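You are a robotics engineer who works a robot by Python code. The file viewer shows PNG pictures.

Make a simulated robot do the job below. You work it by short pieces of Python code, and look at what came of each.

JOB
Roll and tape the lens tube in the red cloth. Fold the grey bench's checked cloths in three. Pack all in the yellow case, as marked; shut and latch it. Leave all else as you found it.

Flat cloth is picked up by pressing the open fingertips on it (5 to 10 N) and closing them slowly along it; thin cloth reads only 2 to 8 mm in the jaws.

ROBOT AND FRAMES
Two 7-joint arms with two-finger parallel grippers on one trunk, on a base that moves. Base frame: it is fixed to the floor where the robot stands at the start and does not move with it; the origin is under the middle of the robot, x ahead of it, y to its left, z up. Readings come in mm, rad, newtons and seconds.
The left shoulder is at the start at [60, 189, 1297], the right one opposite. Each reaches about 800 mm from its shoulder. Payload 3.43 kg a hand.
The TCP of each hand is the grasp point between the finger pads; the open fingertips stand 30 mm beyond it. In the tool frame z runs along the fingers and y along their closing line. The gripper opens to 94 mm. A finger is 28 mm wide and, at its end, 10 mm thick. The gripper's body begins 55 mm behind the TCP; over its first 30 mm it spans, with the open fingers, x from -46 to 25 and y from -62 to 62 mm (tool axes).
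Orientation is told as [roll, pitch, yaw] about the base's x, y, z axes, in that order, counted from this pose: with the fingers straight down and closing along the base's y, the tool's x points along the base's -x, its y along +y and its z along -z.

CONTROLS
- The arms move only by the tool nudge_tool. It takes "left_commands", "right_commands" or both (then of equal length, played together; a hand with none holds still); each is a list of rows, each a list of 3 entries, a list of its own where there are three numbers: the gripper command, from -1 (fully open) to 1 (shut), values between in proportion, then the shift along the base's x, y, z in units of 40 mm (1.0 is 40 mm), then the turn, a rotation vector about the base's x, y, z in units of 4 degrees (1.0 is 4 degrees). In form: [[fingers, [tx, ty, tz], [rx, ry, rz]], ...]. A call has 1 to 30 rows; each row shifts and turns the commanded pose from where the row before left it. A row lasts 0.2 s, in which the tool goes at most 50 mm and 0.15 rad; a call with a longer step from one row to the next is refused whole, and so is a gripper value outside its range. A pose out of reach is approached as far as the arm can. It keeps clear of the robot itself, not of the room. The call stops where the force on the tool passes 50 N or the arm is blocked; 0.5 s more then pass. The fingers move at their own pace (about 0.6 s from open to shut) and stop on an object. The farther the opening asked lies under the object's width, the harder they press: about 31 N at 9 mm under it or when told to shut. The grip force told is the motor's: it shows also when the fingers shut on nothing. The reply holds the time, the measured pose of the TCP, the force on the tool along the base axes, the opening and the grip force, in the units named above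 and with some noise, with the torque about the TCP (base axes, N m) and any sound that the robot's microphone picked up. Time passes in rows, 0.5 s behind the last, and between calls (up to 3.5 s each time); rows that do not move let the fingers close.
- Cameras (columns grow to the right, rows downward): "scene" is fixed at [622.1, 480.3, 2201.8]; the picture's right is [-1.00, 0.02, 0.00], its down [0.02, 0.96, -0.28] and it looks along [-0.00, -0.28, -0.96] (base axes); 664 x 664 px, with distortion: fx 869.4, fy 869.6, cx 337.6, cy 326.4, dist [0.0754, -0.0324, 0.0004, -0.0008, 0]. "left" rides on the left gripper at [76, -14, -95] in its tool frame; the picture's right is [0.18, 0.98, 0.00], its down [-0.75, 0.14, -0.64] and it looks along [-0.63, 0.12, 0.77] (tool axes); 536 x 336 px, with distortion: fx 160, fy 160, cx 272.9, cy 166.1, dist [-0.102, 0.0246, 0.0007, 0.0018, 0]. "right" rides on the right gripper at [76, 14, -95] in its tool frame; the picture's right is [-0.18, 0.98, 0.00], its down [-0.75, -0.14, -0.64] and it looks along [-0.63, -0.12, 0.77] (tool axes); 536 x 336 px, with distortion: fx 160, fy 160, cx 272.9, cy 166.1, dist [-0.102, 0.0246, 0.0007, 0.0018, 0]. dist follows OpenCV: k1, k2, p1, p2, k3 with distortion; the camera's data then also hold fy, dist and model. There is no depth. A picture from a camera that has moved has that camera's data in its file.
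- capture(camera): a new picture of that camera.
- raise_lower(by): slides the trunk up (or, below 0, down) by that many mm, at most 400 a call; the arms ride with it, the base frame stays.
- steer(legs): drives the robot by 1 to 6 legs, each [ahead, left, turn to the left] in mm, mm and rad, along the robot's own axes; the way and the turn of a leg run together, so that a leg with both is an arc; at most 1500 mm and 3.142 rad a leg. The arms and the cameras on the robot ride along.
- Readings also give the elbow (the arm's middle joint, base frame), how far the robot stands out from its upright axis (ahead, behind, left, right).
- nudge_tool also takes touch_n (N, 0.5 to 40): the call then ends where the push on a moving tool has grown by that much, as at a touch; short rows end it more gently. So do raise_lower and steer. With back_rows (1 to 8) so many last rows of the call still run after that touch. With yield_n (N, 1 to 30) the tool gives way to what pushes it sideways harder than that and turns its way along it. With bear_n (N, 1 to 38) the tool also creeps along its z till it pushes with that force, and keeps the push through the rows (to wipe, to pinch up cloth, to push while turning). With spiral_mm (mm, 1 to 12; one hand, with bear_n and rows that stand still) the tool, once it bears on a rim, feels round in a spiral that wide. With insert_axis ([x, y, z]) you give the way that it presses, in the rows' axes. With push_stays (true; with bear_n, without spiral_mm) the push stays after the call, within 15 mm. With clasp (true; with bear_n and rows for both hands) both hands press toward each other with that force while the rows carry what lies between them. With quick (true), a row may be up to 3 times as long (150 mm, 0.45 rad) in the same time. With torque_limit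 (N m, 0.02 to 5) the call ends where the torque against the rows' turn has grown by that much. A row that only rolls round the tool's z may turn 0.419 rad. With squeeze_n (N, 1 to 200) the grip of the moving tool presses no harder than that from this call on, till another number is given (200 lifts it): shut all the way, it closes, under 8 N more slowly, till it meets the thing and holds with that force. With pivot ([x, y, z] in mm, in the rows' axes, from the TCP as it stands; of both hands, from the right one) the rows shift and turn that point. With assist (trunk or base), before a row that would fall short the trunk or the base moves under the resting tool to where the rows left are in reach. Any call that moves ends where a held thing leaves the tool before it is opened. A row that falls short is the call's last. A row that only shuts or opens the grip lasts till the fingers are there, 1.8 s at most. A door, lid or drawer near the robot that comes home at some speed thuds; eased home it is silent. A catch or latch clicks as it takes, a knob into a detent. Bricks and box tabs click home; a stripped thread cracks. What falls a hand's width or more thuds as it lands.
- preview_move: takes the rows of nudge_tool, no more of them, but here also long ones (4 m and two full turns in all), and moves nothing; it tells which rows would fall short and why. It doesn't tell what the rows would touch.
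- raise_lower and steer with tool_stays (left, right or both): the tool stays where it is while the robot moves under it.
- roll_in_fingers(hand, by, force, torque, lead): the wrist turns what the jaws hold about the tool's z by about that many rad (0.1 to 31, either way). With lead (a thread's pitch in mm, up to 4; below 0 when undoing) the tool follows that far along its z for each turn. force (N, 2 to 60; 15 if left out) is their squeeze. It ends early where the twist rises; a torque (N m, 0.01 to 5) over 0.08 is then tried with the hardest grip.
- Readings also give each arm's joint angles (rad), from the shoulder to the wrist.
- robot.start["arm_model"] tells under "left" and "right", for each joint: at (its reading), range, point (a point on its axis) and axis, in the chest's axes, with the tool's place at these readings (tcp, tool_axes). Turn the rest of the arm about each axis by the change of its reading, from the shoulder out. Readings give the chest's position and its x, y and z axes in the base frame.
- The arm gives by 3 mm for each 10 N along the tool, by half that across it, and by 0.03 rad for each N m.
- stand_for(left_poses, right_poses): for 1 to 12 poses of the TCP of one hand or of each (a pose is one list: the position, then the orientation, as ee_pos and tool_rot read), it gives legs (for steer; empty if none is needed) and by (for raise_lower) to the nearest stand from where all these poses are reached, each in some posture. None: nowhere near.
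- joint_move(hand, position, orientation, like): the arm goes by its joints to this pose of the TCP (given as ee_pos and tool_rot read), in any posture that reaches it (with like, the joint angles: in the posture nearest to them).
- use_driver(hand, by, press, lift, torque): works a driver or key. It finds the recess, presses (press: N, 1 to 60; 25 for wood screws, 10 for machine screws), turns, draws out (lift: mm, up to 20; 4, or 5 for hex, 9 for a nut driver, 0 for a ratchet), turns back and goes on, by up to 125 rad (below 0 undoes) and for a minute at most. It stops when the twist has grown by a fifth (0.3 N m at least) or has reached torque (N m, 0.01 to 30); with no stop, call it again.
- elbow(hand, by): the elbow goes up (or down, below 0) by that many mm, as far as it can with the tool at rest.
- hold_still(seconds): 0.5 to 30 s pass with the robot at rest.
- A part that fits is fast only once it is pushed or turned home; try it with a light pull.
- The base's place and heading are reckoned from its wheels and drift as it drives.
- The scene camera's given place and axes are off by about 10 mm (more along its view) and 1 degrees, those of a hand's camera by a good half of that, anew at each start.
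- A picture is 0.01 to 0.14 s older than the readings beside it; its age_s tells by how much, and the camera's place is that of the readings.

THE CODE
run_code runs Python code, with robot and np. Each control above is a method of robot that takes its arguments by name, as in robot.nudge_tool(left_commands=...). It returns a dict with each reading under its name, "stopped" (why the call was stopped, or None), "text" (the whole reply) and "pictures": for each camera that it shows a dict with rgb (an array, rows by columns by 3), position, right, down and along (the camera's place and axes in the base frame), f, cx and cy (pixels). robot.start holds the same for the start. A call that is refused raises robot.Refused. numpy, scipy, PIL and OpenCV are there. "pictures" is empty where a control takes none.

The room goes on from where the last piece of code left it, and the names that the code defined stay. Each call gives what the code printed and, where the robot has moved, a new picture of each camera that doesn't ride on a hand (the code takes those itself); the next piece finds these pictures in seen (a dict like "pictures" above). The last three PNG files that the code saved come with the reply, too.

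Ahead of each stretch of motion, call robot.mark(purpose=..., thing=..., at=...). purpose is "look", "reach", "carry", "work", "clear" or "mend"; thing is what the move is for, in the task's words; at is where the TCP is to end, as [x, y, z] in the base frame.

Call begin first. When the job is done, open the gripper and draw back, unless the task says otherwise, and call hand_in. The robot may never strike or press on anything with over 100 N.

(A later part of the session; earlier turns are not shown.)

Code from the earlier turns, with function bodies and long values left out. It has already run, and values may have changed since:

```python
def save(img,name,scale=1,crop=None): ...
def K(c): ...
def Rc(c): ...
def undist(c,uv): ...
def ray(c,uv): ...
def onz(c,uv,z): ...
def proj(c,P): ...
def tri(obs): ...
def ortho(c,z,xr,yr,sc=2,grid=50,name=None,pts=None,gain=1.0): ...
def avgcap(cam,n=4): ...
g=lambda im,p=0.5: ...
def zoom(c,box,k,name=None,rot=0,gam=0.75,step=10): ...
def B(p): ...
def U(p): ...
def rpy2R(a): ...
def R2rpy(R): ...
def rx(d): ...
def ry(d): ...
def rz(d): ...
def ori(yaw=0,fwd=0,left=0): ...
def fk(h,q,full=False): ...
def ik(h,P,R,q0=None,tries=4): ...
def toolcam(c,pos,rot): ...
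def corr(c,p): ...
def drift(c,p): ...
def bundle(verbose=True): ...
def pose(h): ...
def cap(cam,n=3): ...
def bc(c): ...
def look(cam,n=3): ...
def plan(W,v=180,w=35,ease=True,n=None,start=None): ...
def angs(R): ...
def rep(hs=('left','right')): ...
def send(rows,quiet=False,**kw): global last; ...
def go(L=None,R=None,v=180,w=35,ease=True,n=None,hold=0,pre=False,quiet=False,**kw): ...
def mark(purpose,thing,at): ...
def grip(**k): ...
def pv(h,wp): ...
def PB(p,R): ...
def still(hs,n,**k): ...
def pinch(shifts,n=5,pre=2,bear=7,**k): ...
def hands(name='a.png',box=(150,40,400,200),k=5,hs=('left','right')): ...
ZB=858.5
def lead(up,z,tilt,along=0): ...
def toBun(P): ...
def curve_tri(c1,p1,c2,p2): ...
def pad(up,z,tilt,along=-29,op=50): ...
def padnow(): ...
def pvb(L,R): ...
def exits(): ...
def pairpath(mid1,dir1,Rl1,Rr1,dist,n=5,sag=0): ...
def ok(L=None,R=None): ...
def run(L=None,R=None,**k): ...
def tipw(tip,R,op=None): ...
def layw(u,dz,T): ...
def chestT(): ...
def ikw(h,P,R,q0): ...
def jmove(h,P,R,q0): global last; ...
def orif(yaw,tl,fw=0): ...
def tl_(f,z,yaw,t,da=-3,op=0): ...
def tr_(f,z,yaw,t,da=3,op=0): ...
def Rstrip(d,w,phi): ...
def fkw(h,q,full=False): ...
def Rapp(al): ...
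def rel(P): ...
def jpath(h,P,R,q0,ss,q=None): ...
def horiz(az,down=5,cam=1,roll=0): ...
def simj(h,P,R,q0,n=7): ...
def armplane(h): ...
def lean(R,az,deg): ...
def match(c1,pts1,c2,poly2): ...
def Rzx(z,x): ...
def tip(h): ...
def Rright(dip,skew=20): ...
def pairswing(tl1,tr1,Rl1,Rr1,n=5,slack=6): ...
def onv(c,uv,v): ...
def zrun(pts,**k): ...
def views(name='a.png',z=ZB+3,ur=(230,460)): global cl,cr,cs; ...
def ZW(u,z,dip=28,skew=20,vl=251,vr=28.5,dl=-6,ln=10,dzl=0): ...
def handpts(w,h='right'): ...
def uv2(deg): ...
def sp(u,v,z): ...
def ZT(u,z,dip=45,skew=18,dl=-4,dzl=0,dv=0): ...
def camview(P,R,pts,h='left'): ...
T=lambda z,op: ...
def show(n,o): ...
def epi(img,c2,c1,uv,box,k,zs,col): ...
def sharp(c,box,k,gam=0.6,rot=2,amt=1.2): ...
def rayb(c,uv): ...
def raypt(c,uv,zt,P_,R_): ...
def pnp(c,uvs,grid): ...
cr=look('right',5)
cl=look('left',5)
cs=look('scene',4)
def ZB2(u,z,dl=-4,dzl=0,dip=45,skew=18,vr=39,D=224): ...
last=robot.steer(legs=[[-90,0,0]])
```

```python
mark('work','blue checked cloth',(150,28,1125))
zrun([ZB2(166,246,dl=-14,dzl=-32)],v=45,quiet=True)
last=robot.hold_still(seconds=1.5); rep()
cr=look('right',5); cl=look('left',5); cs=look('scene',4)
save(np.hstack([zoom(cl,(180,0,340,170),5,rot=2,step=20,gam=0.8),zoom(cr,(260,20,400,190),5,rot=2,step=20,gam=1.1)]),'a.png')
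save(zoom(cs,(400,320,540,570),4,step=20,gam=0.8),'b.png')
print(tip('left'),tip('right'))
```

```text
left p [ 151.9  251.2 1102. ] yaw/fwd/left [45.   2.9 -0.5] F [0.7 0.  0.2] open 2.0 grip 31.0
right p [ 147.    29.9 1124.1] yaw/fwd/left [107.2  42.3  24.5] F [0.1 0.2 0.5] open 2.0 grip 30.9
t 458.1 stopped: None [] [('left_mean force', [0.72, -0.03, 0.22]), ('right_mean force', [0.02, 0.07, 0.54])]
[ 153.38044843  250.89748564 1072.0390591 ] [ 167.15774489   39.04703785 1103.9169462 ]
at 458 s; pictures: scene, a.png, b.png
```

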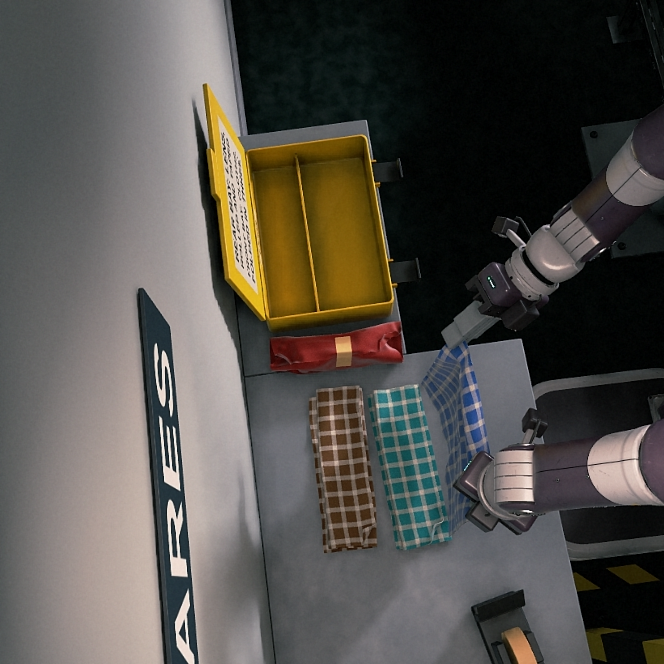

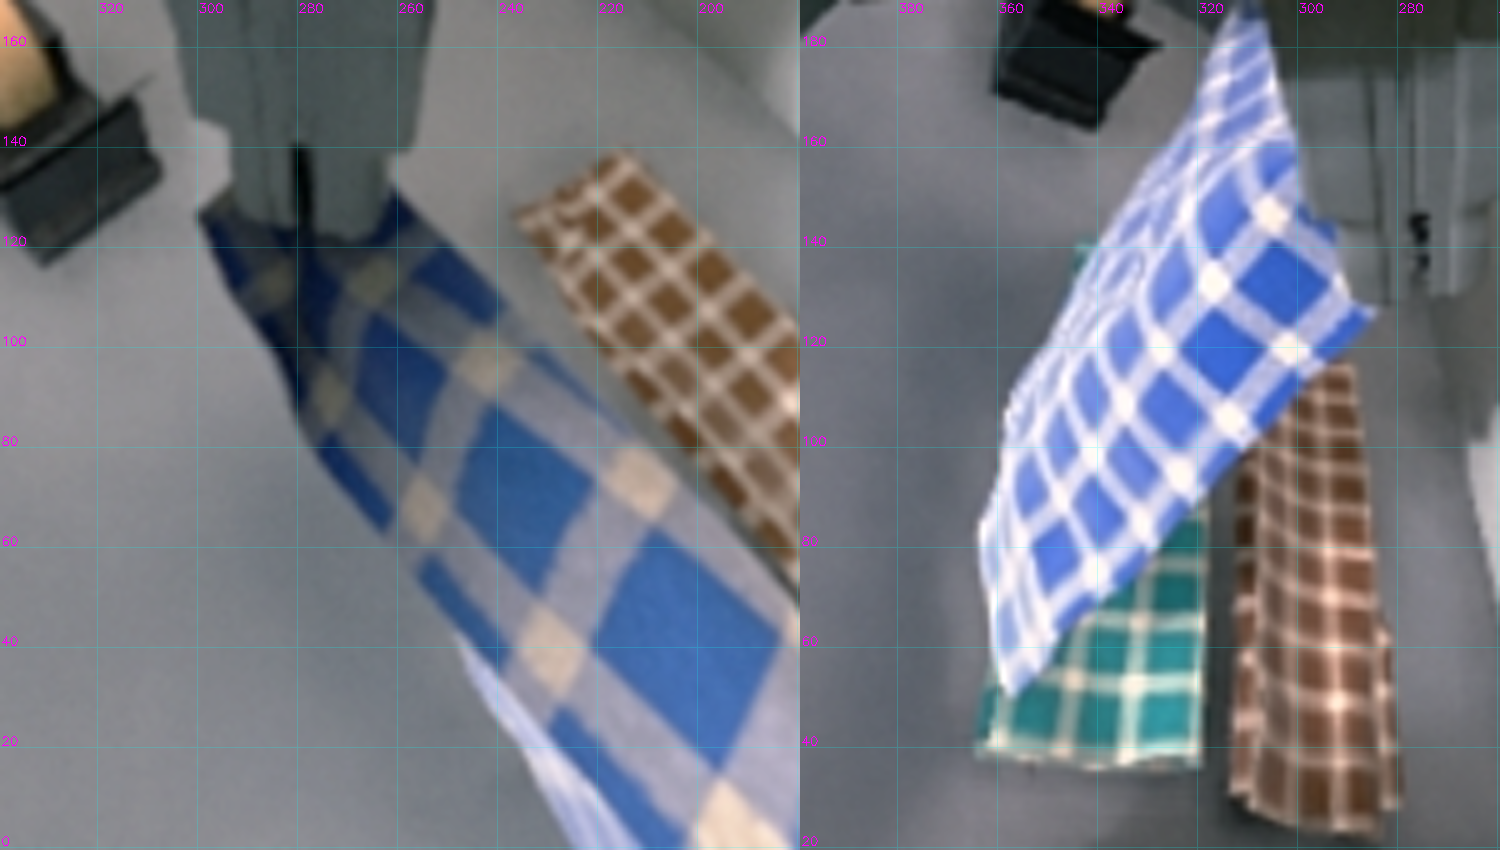

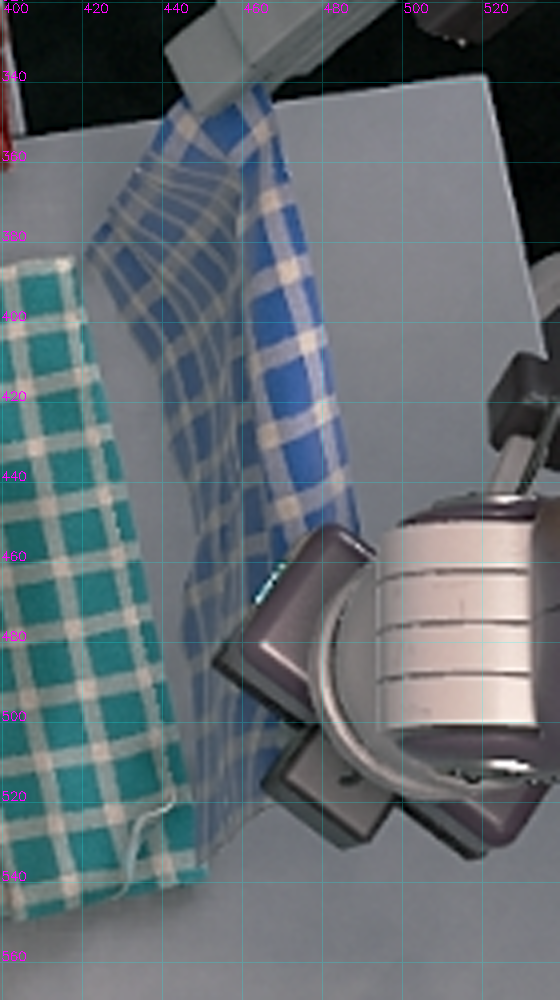

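```python
print('C',tri([(cr,(357,50)),(cs,(420.5,383))]))
for z in (880,890,900,910): print(z,onz(cr,(357,50),z).round(),onz(cs,(420.5,383),z).round(),onz(cs,(449,537),z).round(),proj(cr,np.array([onz(cs,(449,537),z)+[3,5,0]])).round(),onz(cs,(449,450),z).round(),onz(cs,(445,470),z).round())
print('teal near edge',onz(cs,(418,384),ZB+10).round(),onz(cs,(451,538),ZB+10).round())
print('bench corner',onz(cs,(521,338),ZB).round())
print('right tip in scene',proj(cs,np.array([tip('right')])).round(1))
```

```text
C (array([193.1,  46. , 897.4]), [1.5, 1.5])
880 [201.  53. 880.] [190.  43. 880.] [184. 282. 880.] [[341. 146.]] [163. 153. 880.] [174. 183. 880.]
890 [197.  48. 890.] [191.  45. 890.] [186. 282. 890.] [[338. 149.]] [164. 155. 890.] [175. 184. 890.]
900 [193.  44. 900.] [192.  47. 900.] [187. 283. 900.] [[336. 151.]] [166. 156. 900.] [176. 185. 900.]
910 [190.  40. 910.] [193.  50. 910.] [188. 283. 910.] [[333. 153.]] [167. 158. 910.] [178. 186. 910.]
teal near edge [193.  42. 868.] [180. 283. 868.]
bench corner [ 14. -15. 858.]
right tip in scene [[449.7 339.8]]
at 458 s; pictures: none, as the robot has not moved
```

```python
pts=[ZB2(158,232,-14,-32),ZB2(146,216,-14,-32),ZB2(111,200,-12,-31),ZB2(87,175,-9,-29),ZB2(71,146,-7,-27)]
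W=[ZW(*p) for p in pts]
print([handpts(w[1]) for w in W[-1:]],[handpts(w[0],'left') for w in W[-1:]])
mark('work','blue checked cloth',W[-1][1][0])
zrun(pts,v=[40,55,85,80,60])
cr=look('right',4); cl=look('left',4); cs=look('scene',4)
save(np.hstack([zoom(cl,(160,0,360,200),4,rot=2,step=20,gam=0.8),zoom(cr,(240,0,440,200),4,rot=2,step=20,gam=1.0)]),'a.png')
ortho(cs,ZB+3,(20,290),(-20,320),3,grid=20,gain=1.3,name='b.png')
```

```text
[(array([ -25.,  -11., 1012.]), array([  -6.,  -72., 1062.]))] [(array([  -2.,  278., 1059.]), array([  14.,  189., 1101.]))]
left p [  61.6  250.9 1006.9] yaw/fwd/left [45.   2.9 -0.5] F [1.2 0.5 0.2] open 2.0 grip 30.5
right p [  50.3   30.4 1024.6] yaw/fwd/left [107.2  42.4  24.8] F [ 0.3 -0.1  0.6] open 2.0 grip 30.6
t 461.2 stopped: None [] [("right joints allow a turn about the tool's z of", [4.363, -1.571]), ("left joints allow a turn about the tool's z of", [6.283, -1.92])]
at 462 s; pictures: scene, a.png, b.png
```

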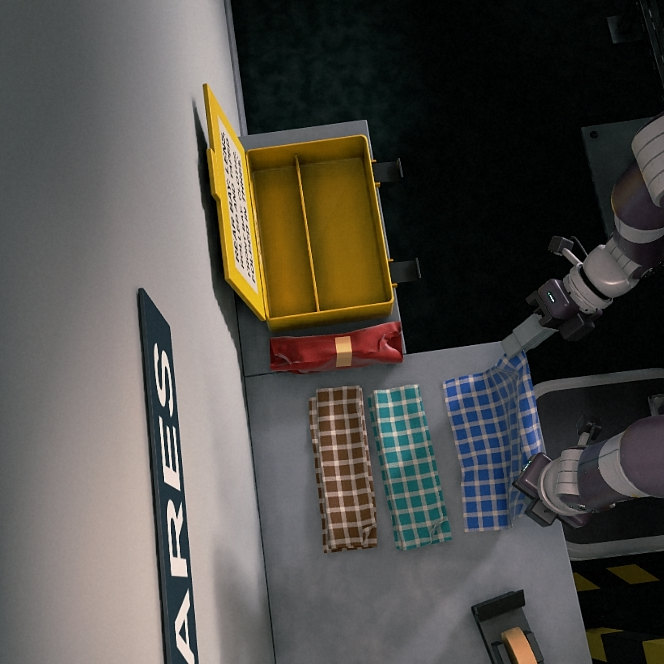

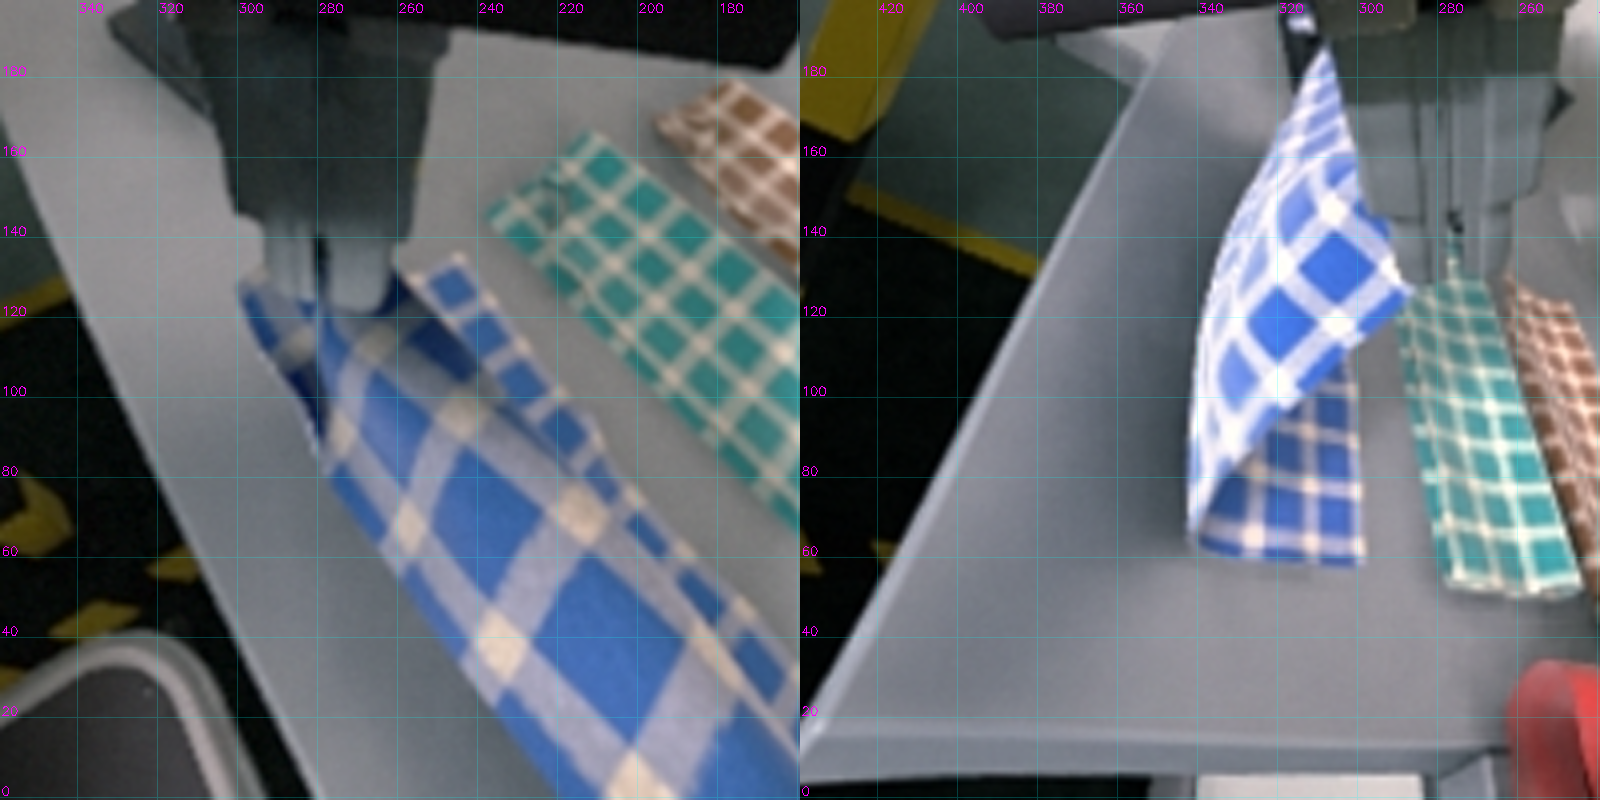

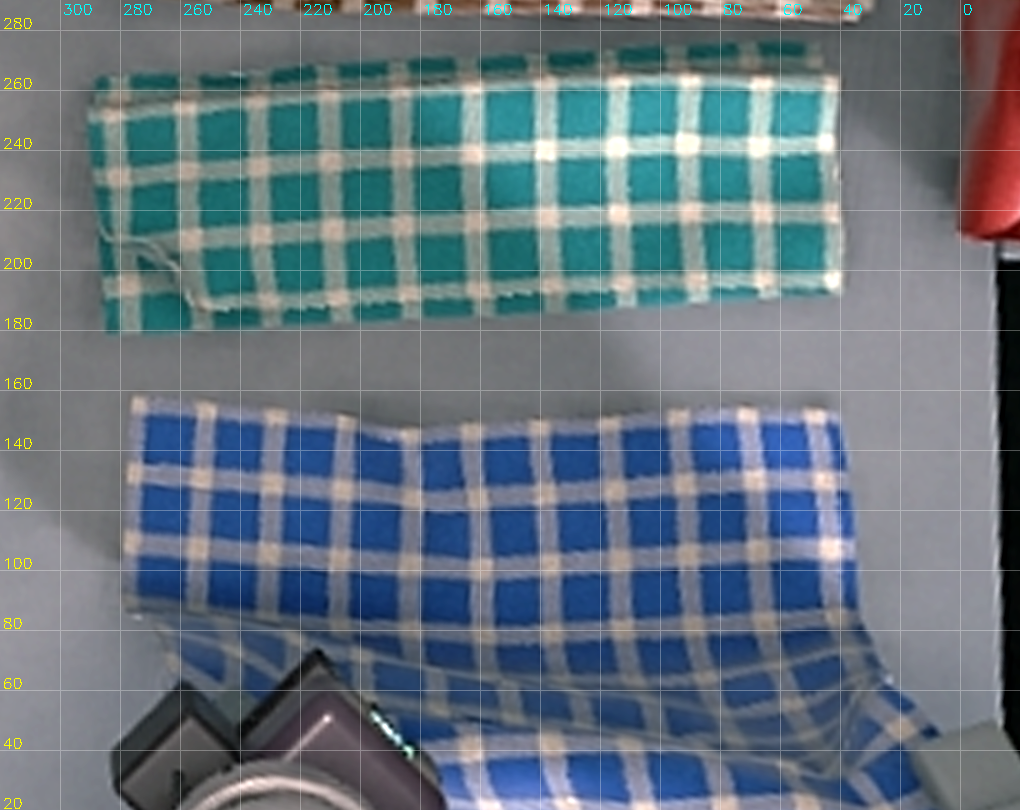

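```python
pts=[ZB2(87,130,-6,-26,vr=40),ZB2(127,95,-13,-22,vr=42),ZB2(160,62,-10,-20,vr=43)]
W=[ZW(*p) for p in pts]
print([handpts(w[1]) for w in W[-1:]],[handpts(w[0],'left') for w in W[-1:]])
mark('work','blue checked cloth',W[-1][1][0])
zrun(pts,v=55)
cr=look('right',4); cl=look('left',4); cs=look('scene',4)
save(np.hstack([zoom(cl,(160,0,360,200),4,rot=2,step=20,gam=0.8),zoom(cr,(240,0,440,200),4,rot=2,step=20,gam=1.0)]),'a.png')
ortho(cs,ZB+8,(20,290),(-20,320),3,grid=20,gain=1.3,name='b.png')
```

```text
[(array([ 64.,  -7., 928.]), array([ 83., -68., 978.]))] [(array([ 84., 283., 982.]), array([ 100.,  194., 1024.]))]
left p [148.5 256.6 931. ] yaw/fwd/left [45.   3.2 -0.5] F [ 1.2 -0.1  0.1] open 2.0 grip 31.4
right p [140.1  33.3 940.5] yaw/fwd/left [107.1  42.4  24.9] F [0.2 0.1 0.7] open 2.0 grip 31.1
t 465.0 stopped: None [] [("right joints allow a turn about the tool's z of", [4.363, -1.745]), ("left joints allow a turn about the tool's z of", [4.014, -1.92])]
at 465 s; pictures: scene, a.png, b.png
```

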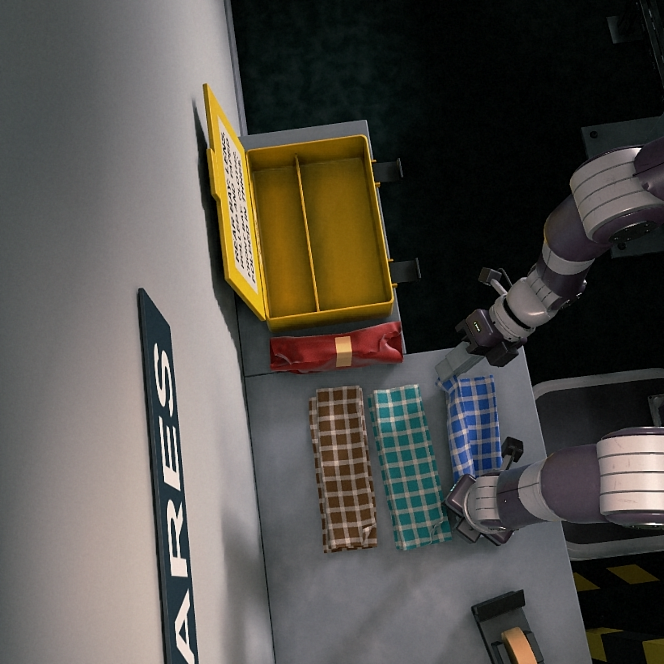

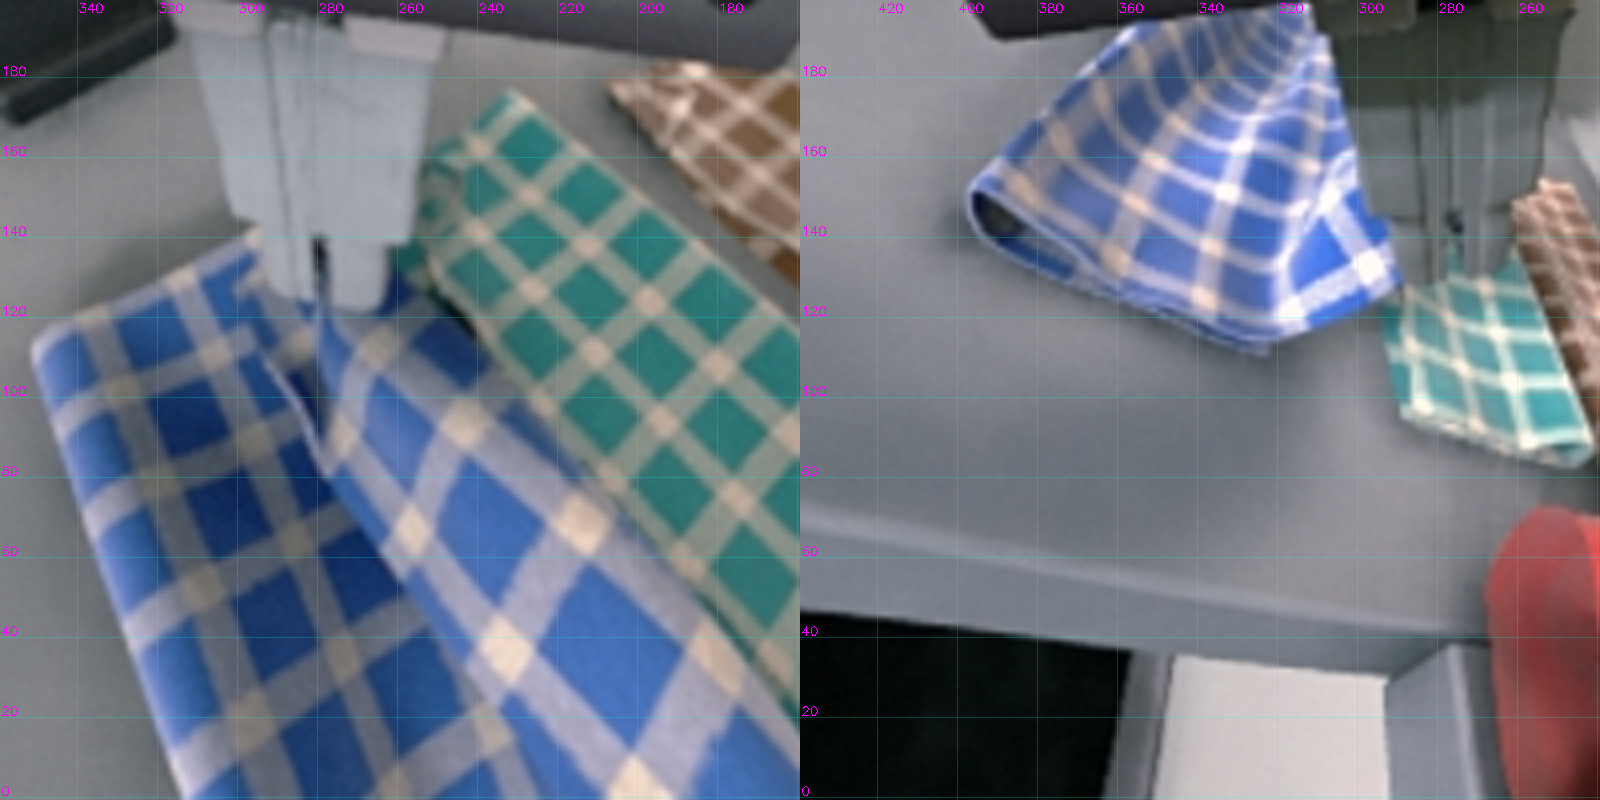

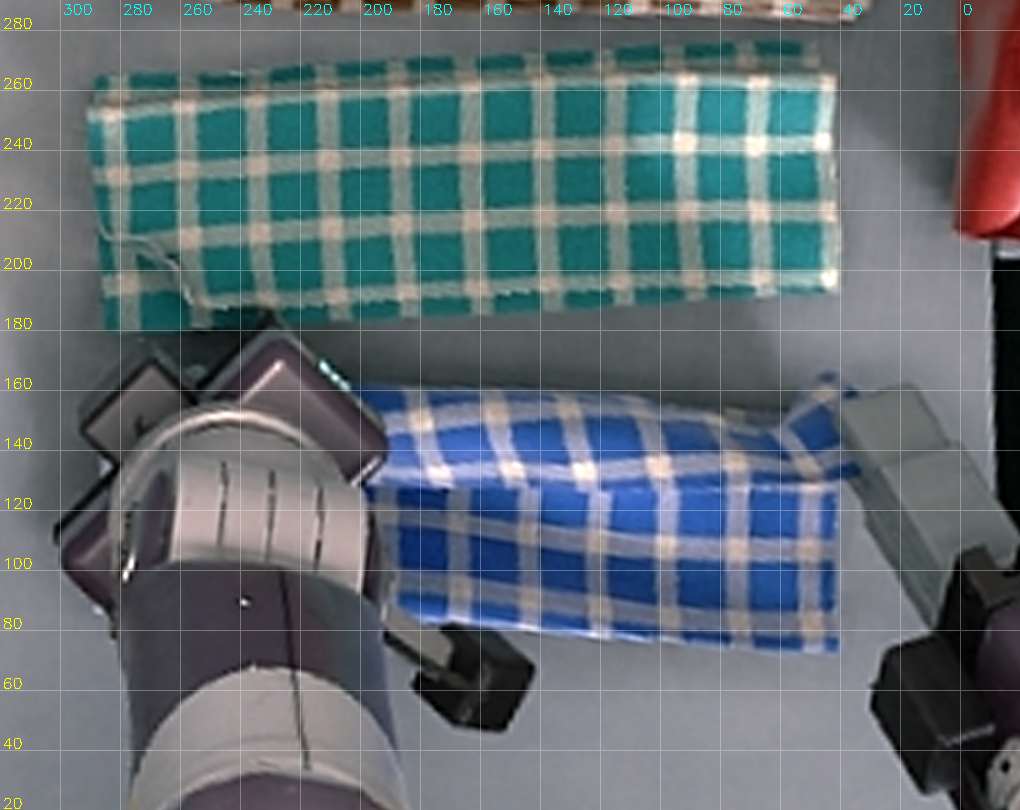

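```python
print('fold1 left cam',[onz(cl,uv,ZB+8).round(1) for uv in [(351,113),(335,67),(313,0)]])
print('left edge',[onz(cl,uv,ZB+4).round(1) for uv in [(338,122),(314,132),(296,143)]])
print('fold1 right cam',[onz(cr,uv,ZB+8).round(1) for uv in [(397,150),(375,173),(357,190)]],'far corner',onz(cr,(322,111),ZB+1).round(1))
print(tip('left'),tip('right'))
print('teal',onz(cl,(232,177),ZB+5).round(),onz(cr,(289,96),ZB+5).round())
```

```text
fold1 left cam [array([ 81.8, 288.1, 866.5]), array([ 80.8, 240.2, 866.5]), array([ 78.2, 190.9, 866.5])]
left edge [array([ 96.2, 293.4, 862.5]), array([123.2, 291.4, 862.5]), array([147.3, 294. , 862.5])]
fold1 right cam [array([ 78.6,  50.1, 866.5]), array([ 82.1,  92.8, 866.5]), array([ 87.6, 145.4, 866.5])] far corner [155.8  49.6 859.5]
[150.17976313 256.34336744 901.04805064] [160.33786636  42.63001768 920.39547281]
teal [253. 297. 864.] [196.  43. 864.]
at 465 s; pictures: none, as the robot has not moved
```

```python
pts=[ZB2(152,54,-6,-17,52,15,vr=44,D=223),ZB2(131,40,4,-10,56,13,vr=45,D=222),ZB2(114,28,10,-5,60,11,vr=46,D=222),ZB2(102,19,13,0,62,10,vr=46,D=222)]
W=[ZW(*p) for p in pts]
print([handpts(w[1]) for w in W],[handpts(w[0],'left') for w in W[-1:]])
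mark('work','blue checked cloth',W[-1][1][0])
zrun(pts,v=40)
cr=look('right',4); cl=look('left',4); cs=look('scene',4)
save(np.hstack([zoom(cl,(160,0,360,200),4,rot=2,step=20,gam=0.8),zoom(cr,(200,20,400,220),4,rot=2,step=20,gam=1.0)]),'a.png')
ortho(cs,ZB+10,(20,290),(-20,320),3,grid=20,gain=1.3,name='b.png')
```

```text
[(array([ 57.,  -2., 934.]), array([ 79., -62., 984.])), (array([ 36.,   2., 928.]), array([ 61., -57., 977.])), (array([ 21.,   5., 924.]), array([ 48., -52., 973.])), (array([ 10.,   7., 918.]), array([ 38., -51., 968.]))] [(array([ 49., 284., 959.]), array([  65.,  195., 1001.]))]
left p [113.2 258.1 907.6] yaw/fwd/left [45.1  2.7 -0.4] F [0.8 0.2 0.8] open 2.0 grip 31.3
right p [ 88.5  40.4 904.2] yaw/fwd/left [95.6 27.4 11.4] F [0.4 0.2 0.4] open 2.0 grip 30.6
t 467.5 stopped: None [] [("right joints allow a turn about the tool's z of", [4.189, -1.745]), ("left joints allow a turn about the tool's z of", [6.283, -4.887])]
at 468 s; pictures: scene, a.png, b.png
```

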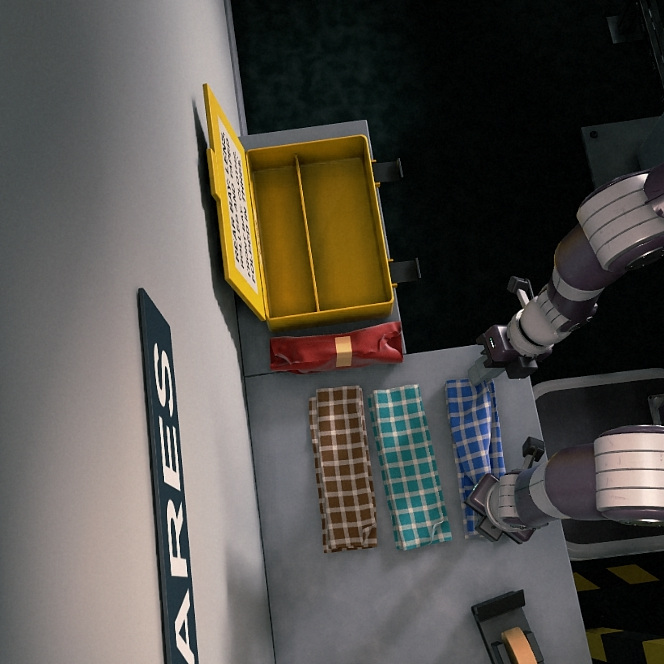

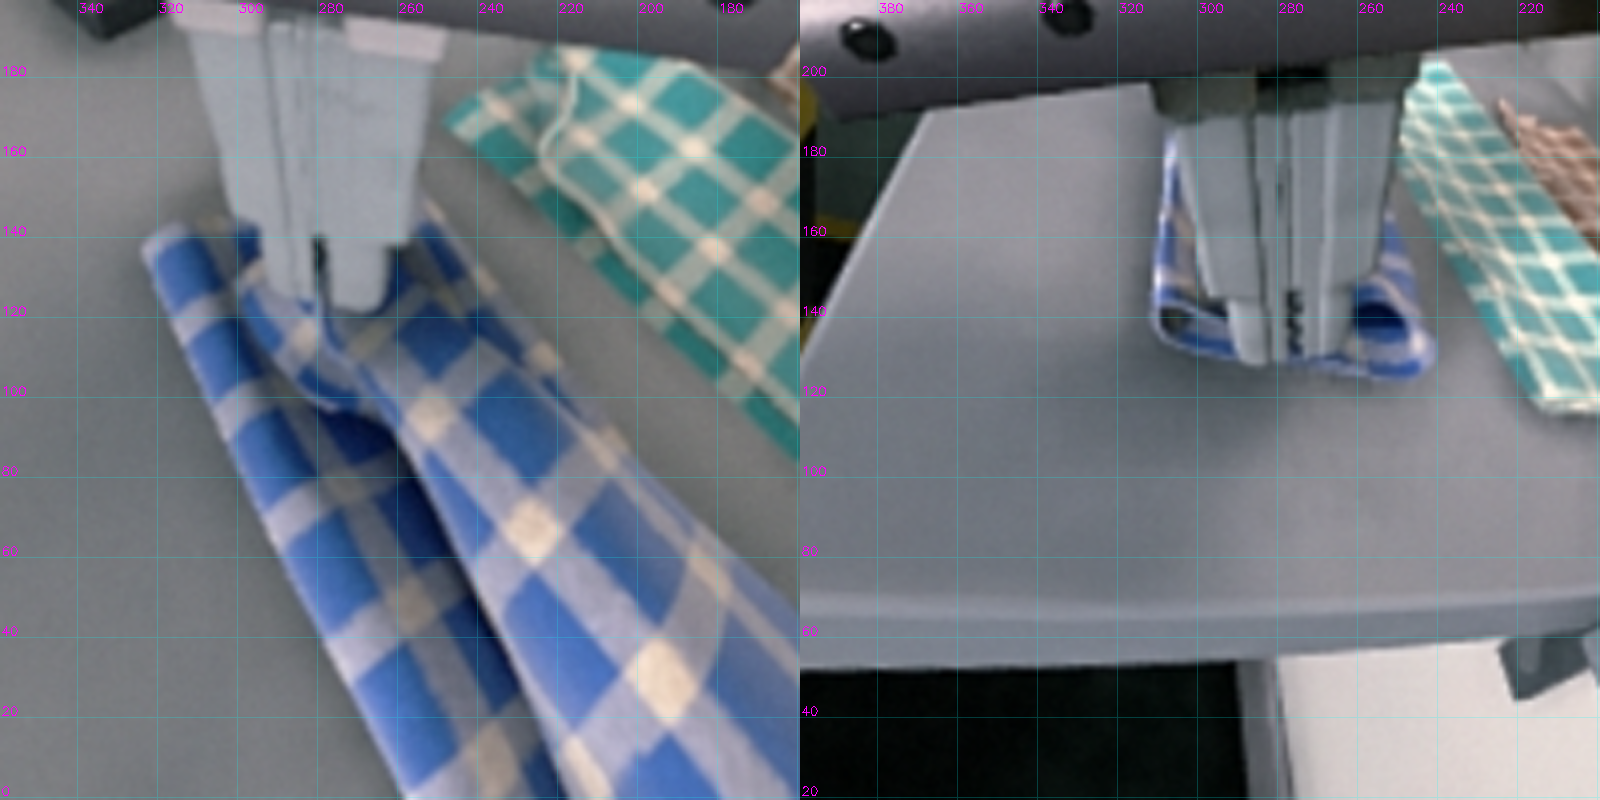

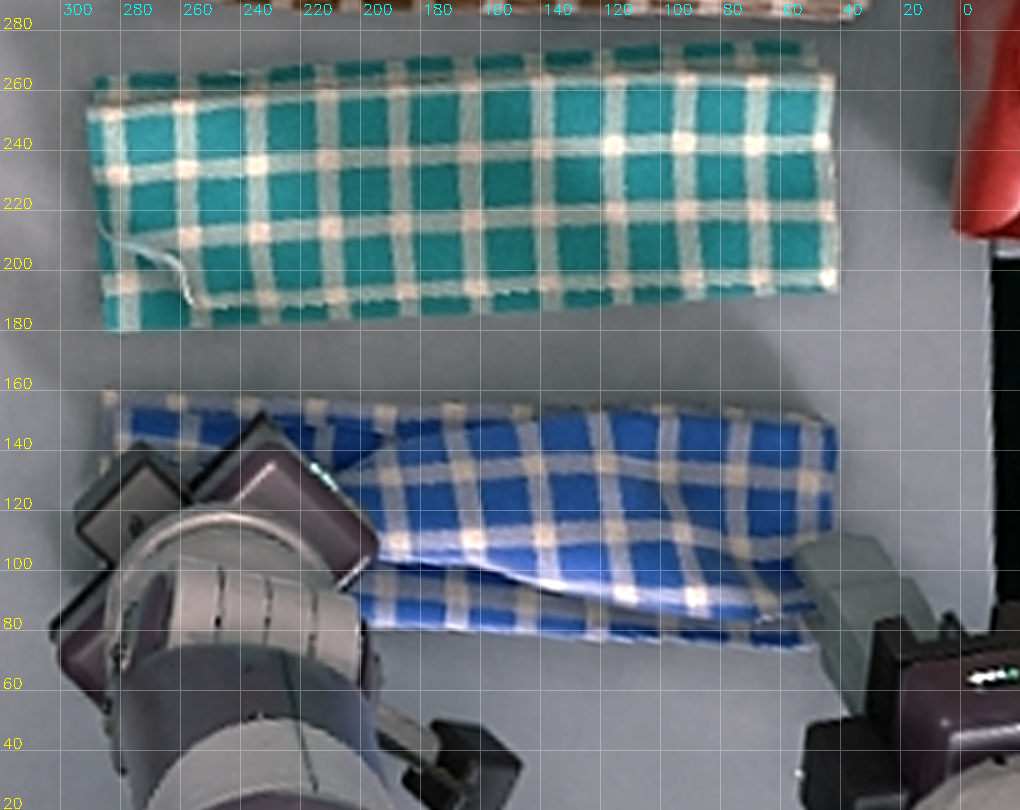

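```python
pts=[ZB2(102,45,13,5,55,12,vr=46,D=223)]
mark('mend','blue checked cloth',ZW(*pts[-1])[1][0])
zrun(pts,v=35)
cr=look('right',4); cl=look('left',4); cs=look('scene',4)
save(np.hstack([zoom(cl,(160,0,360,200),4,rot=2,step=20,gam=0.8),zoom(cr,(200,20,400,220),4,rot=2,step=20,gam=1.0)]),'a.png')
ortho(cs,ZB+25,(20,290),(-20,320),3,grid=20,gain=1.3,name='b.png')
```

```text
left p [113.5 258.1 937.9] yaw/fwd/left [44.8  3.1 -0.5] F [1.4 0.1 0.3] open 2.0 grip 31.3
right p [ 84.9  40.1 927.3] yaw/fwd/left [97.7 33.7 14. ] F [0.2 0.3 0.2] open 2.0 grip 31.4
t 469.4 stopped: None [] [("right joints allow a turn about the tool's z of", [4.189, -1.745]), ("left joints allow a turn about the tool's z of", [6.283, -4.887])]
at 469 s; pictures: scene, a.png, b.png
```

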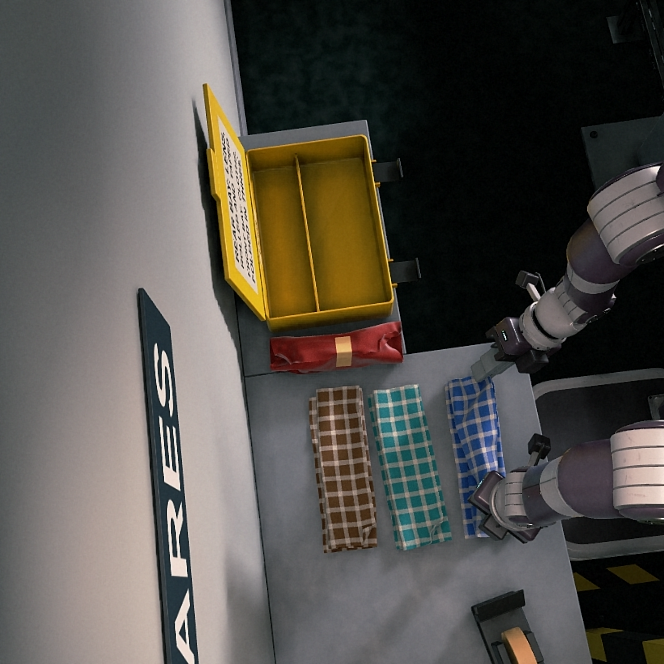

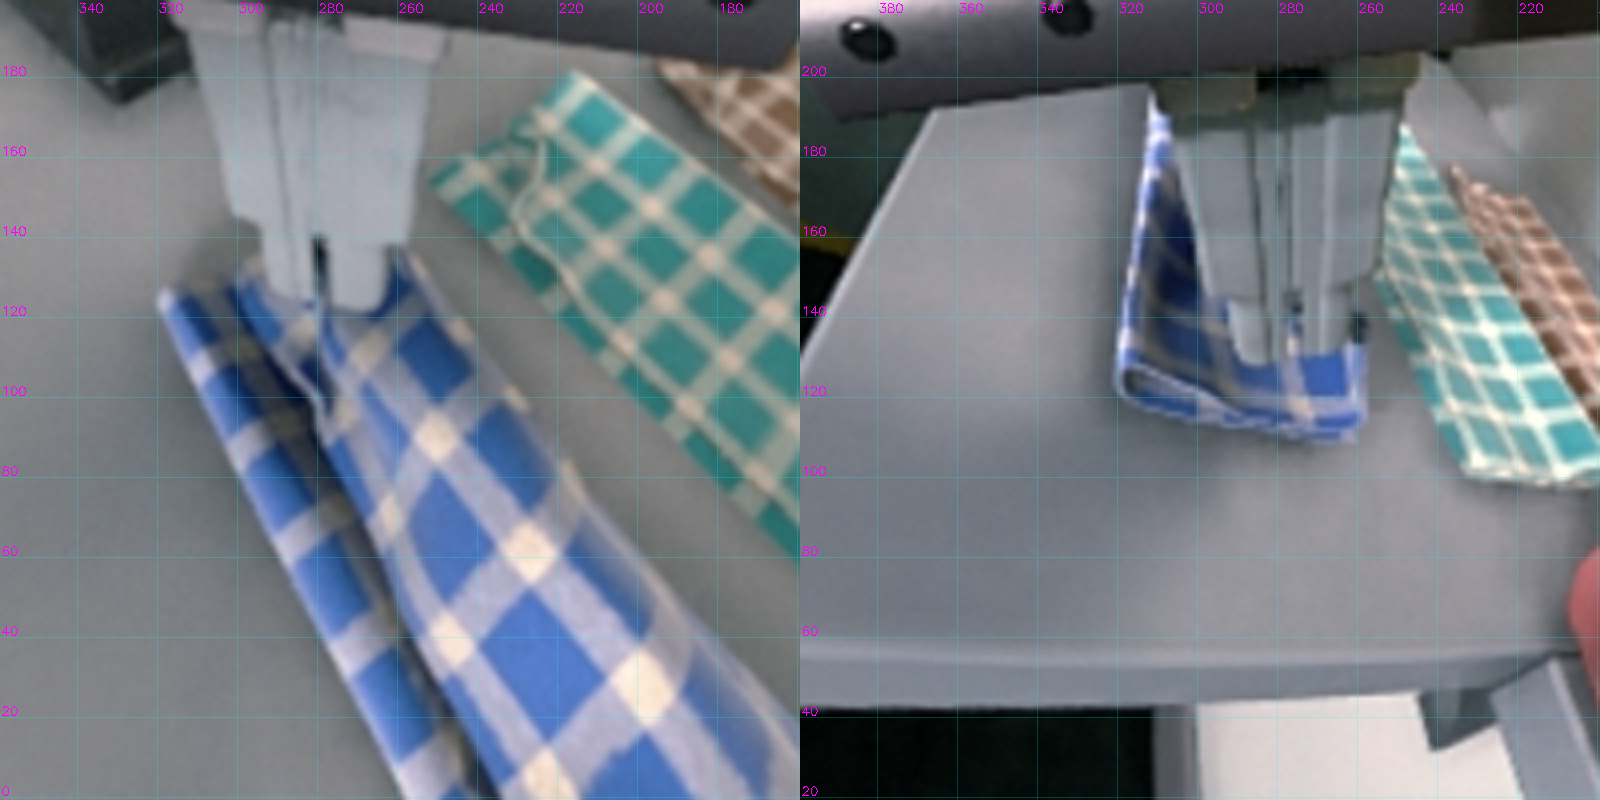

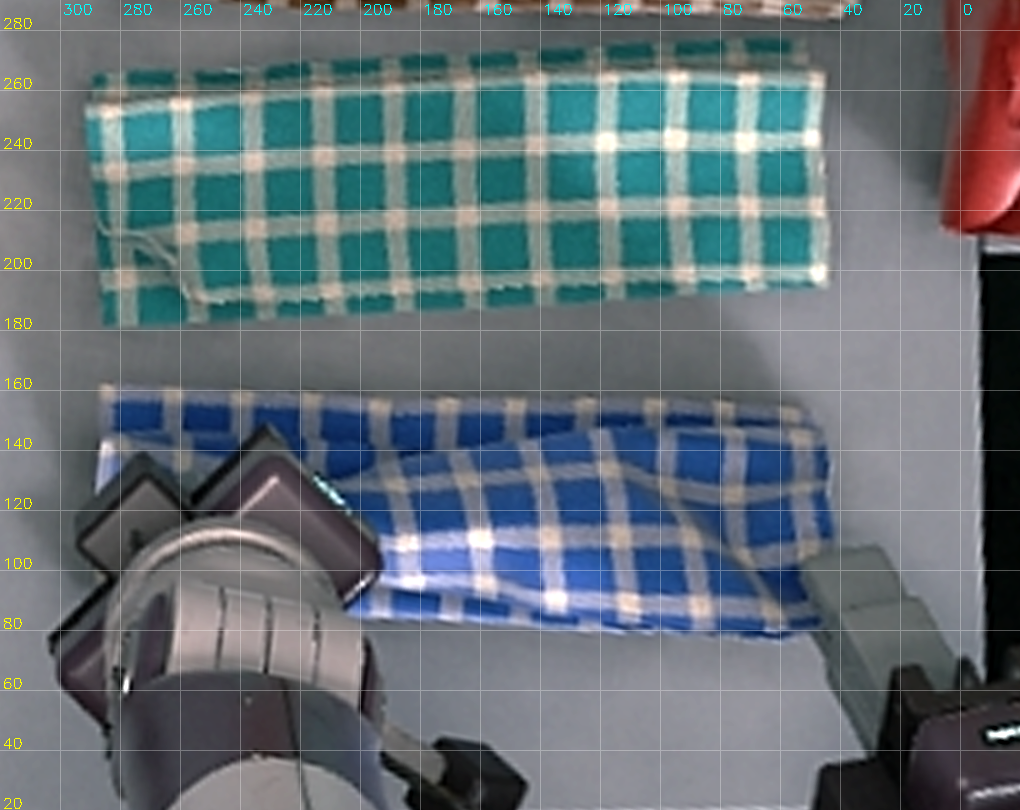

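```python
pts=[ZB2(101,32,16,4,58,11,vr=46,D=223),ZB2(108,18,22,1,60,10,vr=46,D=223)]
mark('work','blue checked cloth',ZW(*pts[-1])[1][0])
zrun(pts,v=28)
cr=look('right',4); cl=look('left',4); cs=look('scene',4)
save(np.hstack([zoom(cl,(160,0,360,200),4,rot=2,step=20,gam=0.8),zoom(cr,(200,20,400,220),4,rot=2,step=20,gam=1.0)]),'a.png')
ortho(cs,ZB+12,(20,290),(-20,320),3,grid=20,gain=1.3,name='b.png')
```

```text
left p [128.3 256.9 908. ] yaw/fwd/left [44.8  3.1 -0.5] F [0.5 0.3 0.6] open 2.0 grip 30.7
right p [ 93.3  40.5 901.8] yaw/fwd/left [95.9 29.8 11.9] F [0.4 0.3 0.6] open 2.0 grip 31.5
t 471.4 stopped: None [] [("right joints allow a turn about the tool's z of", [4.189, -1.745]), ("left joints allow a turn about the tool's z of", [4.014, -2.094])]
at 471 s; pictures: scene, a.png, b.png
```

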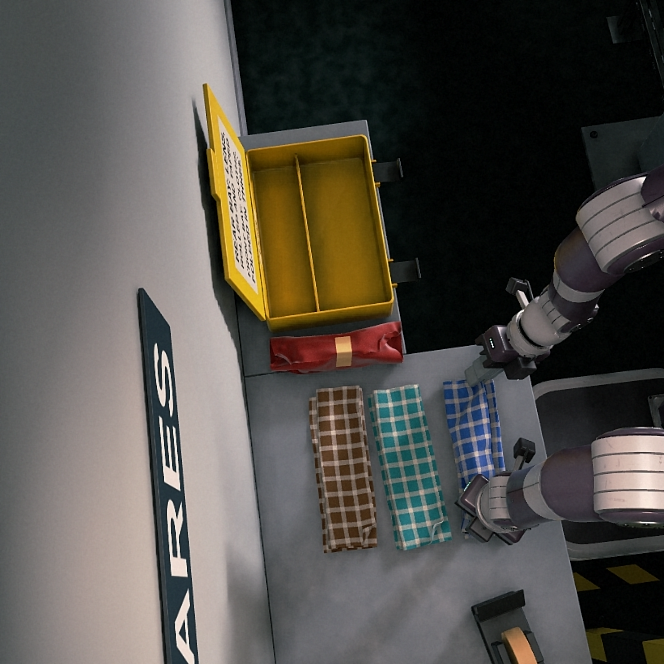

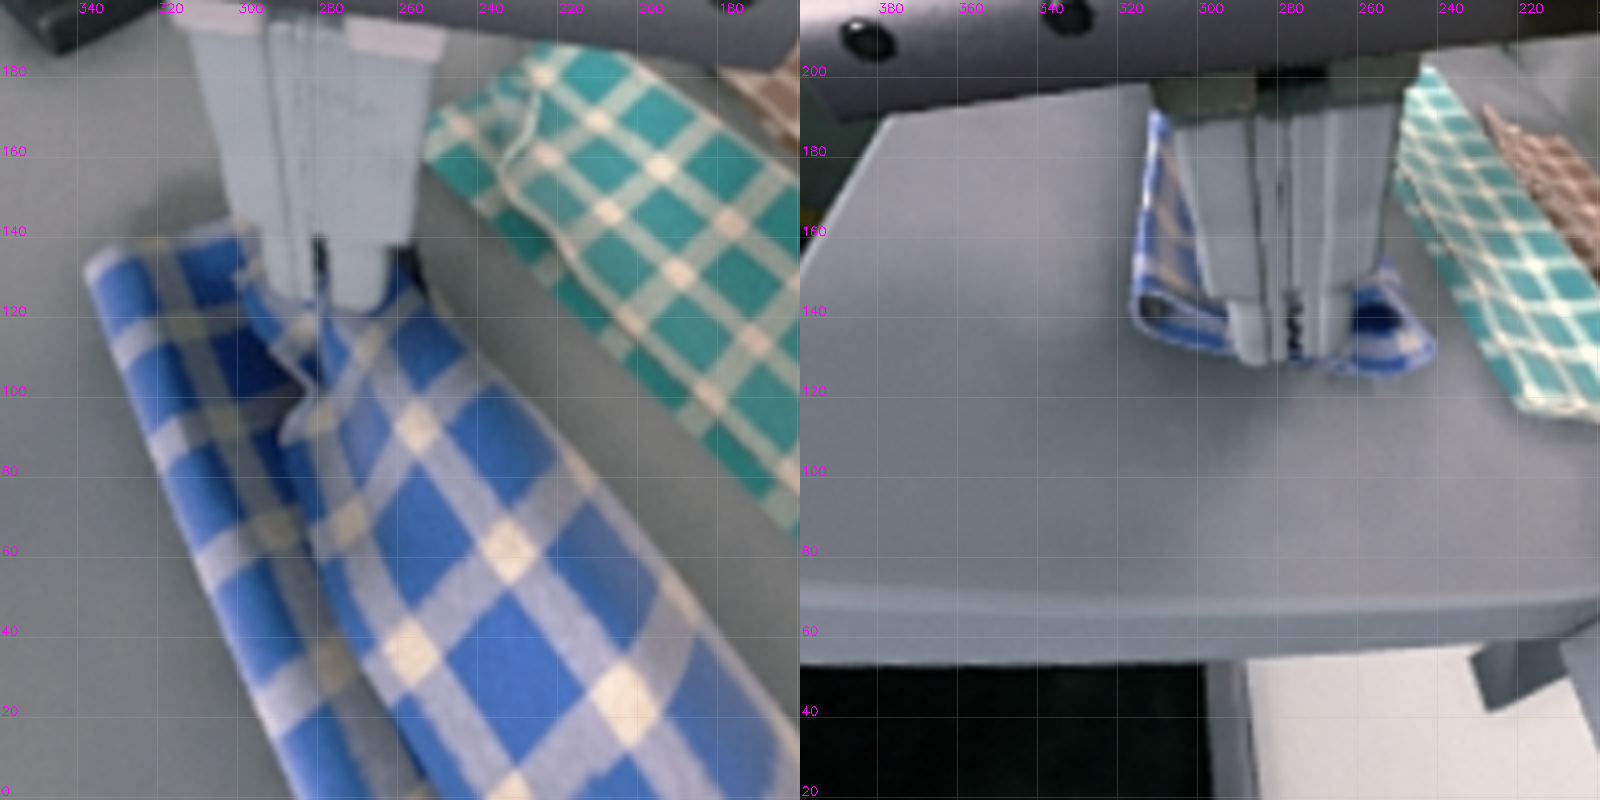

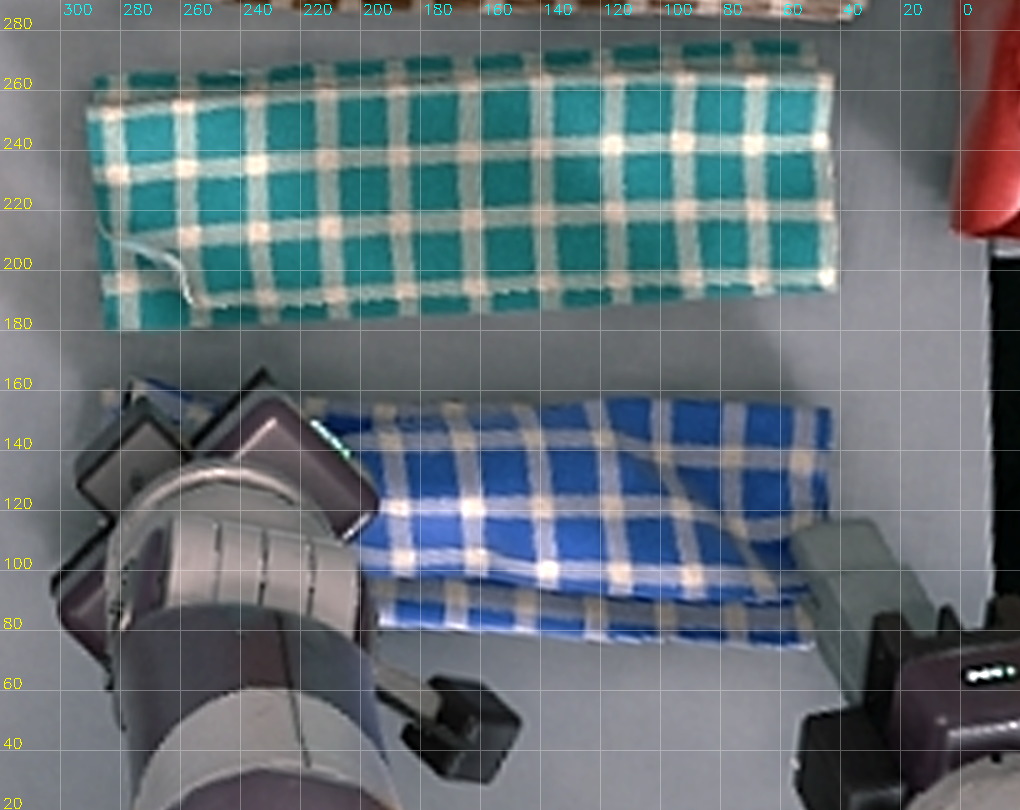

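```python
pl,Rl=pose('left'); pr,Rr=pose('right')
d=np.array([np.cos(np.radians(135)),np.sin(np.radians(135)),0])
L=[(pl+9*d,Rl,19),(pl+11*d+[0,0,22],Rl,22),(pl+[-12,4,48],ori(25,3),30)]
R=[(pr+[0,0,3],Rr,14),(pr+[0,0,3]-Rr[:,2]*24,Rr,16),(pr+[-4,4,26]-Rr[:,2]*34,Rr,30)]
mark('clear','blue checked cloth',L[-1][0])
run(L=L,R=R,v=[15,45,70],w=35)
cr=look('right',4); cl=look('left',4); cs=look('scene',4)
save(np.hstack([zoom(cl,(160,0,360,200),4,rot=2,step=20,gam=0.8),zoom(cr,(200,20,400,220),4,rot=2,step=20,gam=1.0)]),'a.png')
ortho(cs,ZB+8,(20,290),(-20,320),3,grid=20,gain=1.3,name='b.png')
```

```text
left p [115.8 260.9 955.7] yaw/fwd/left [25.4  3.1  0.1] F [ 1.1 -0.   0.6] open 29.9 grip 0.1
right p [ 72.1  38.6 956.4] yaw/fwd/left [95.9 29.5 11.8] F [ 0.3 -0.   0.4] open 28.8 grip 0.1
t 474.1 stopped: None [] [("right joints allow a turn about the tool's z of", [4.189, -1.745]), ("left joints allow a turn about the tool's z of", [4.538, -2.269])]
at 474 s; pictures: scene, a.png, b.png
```

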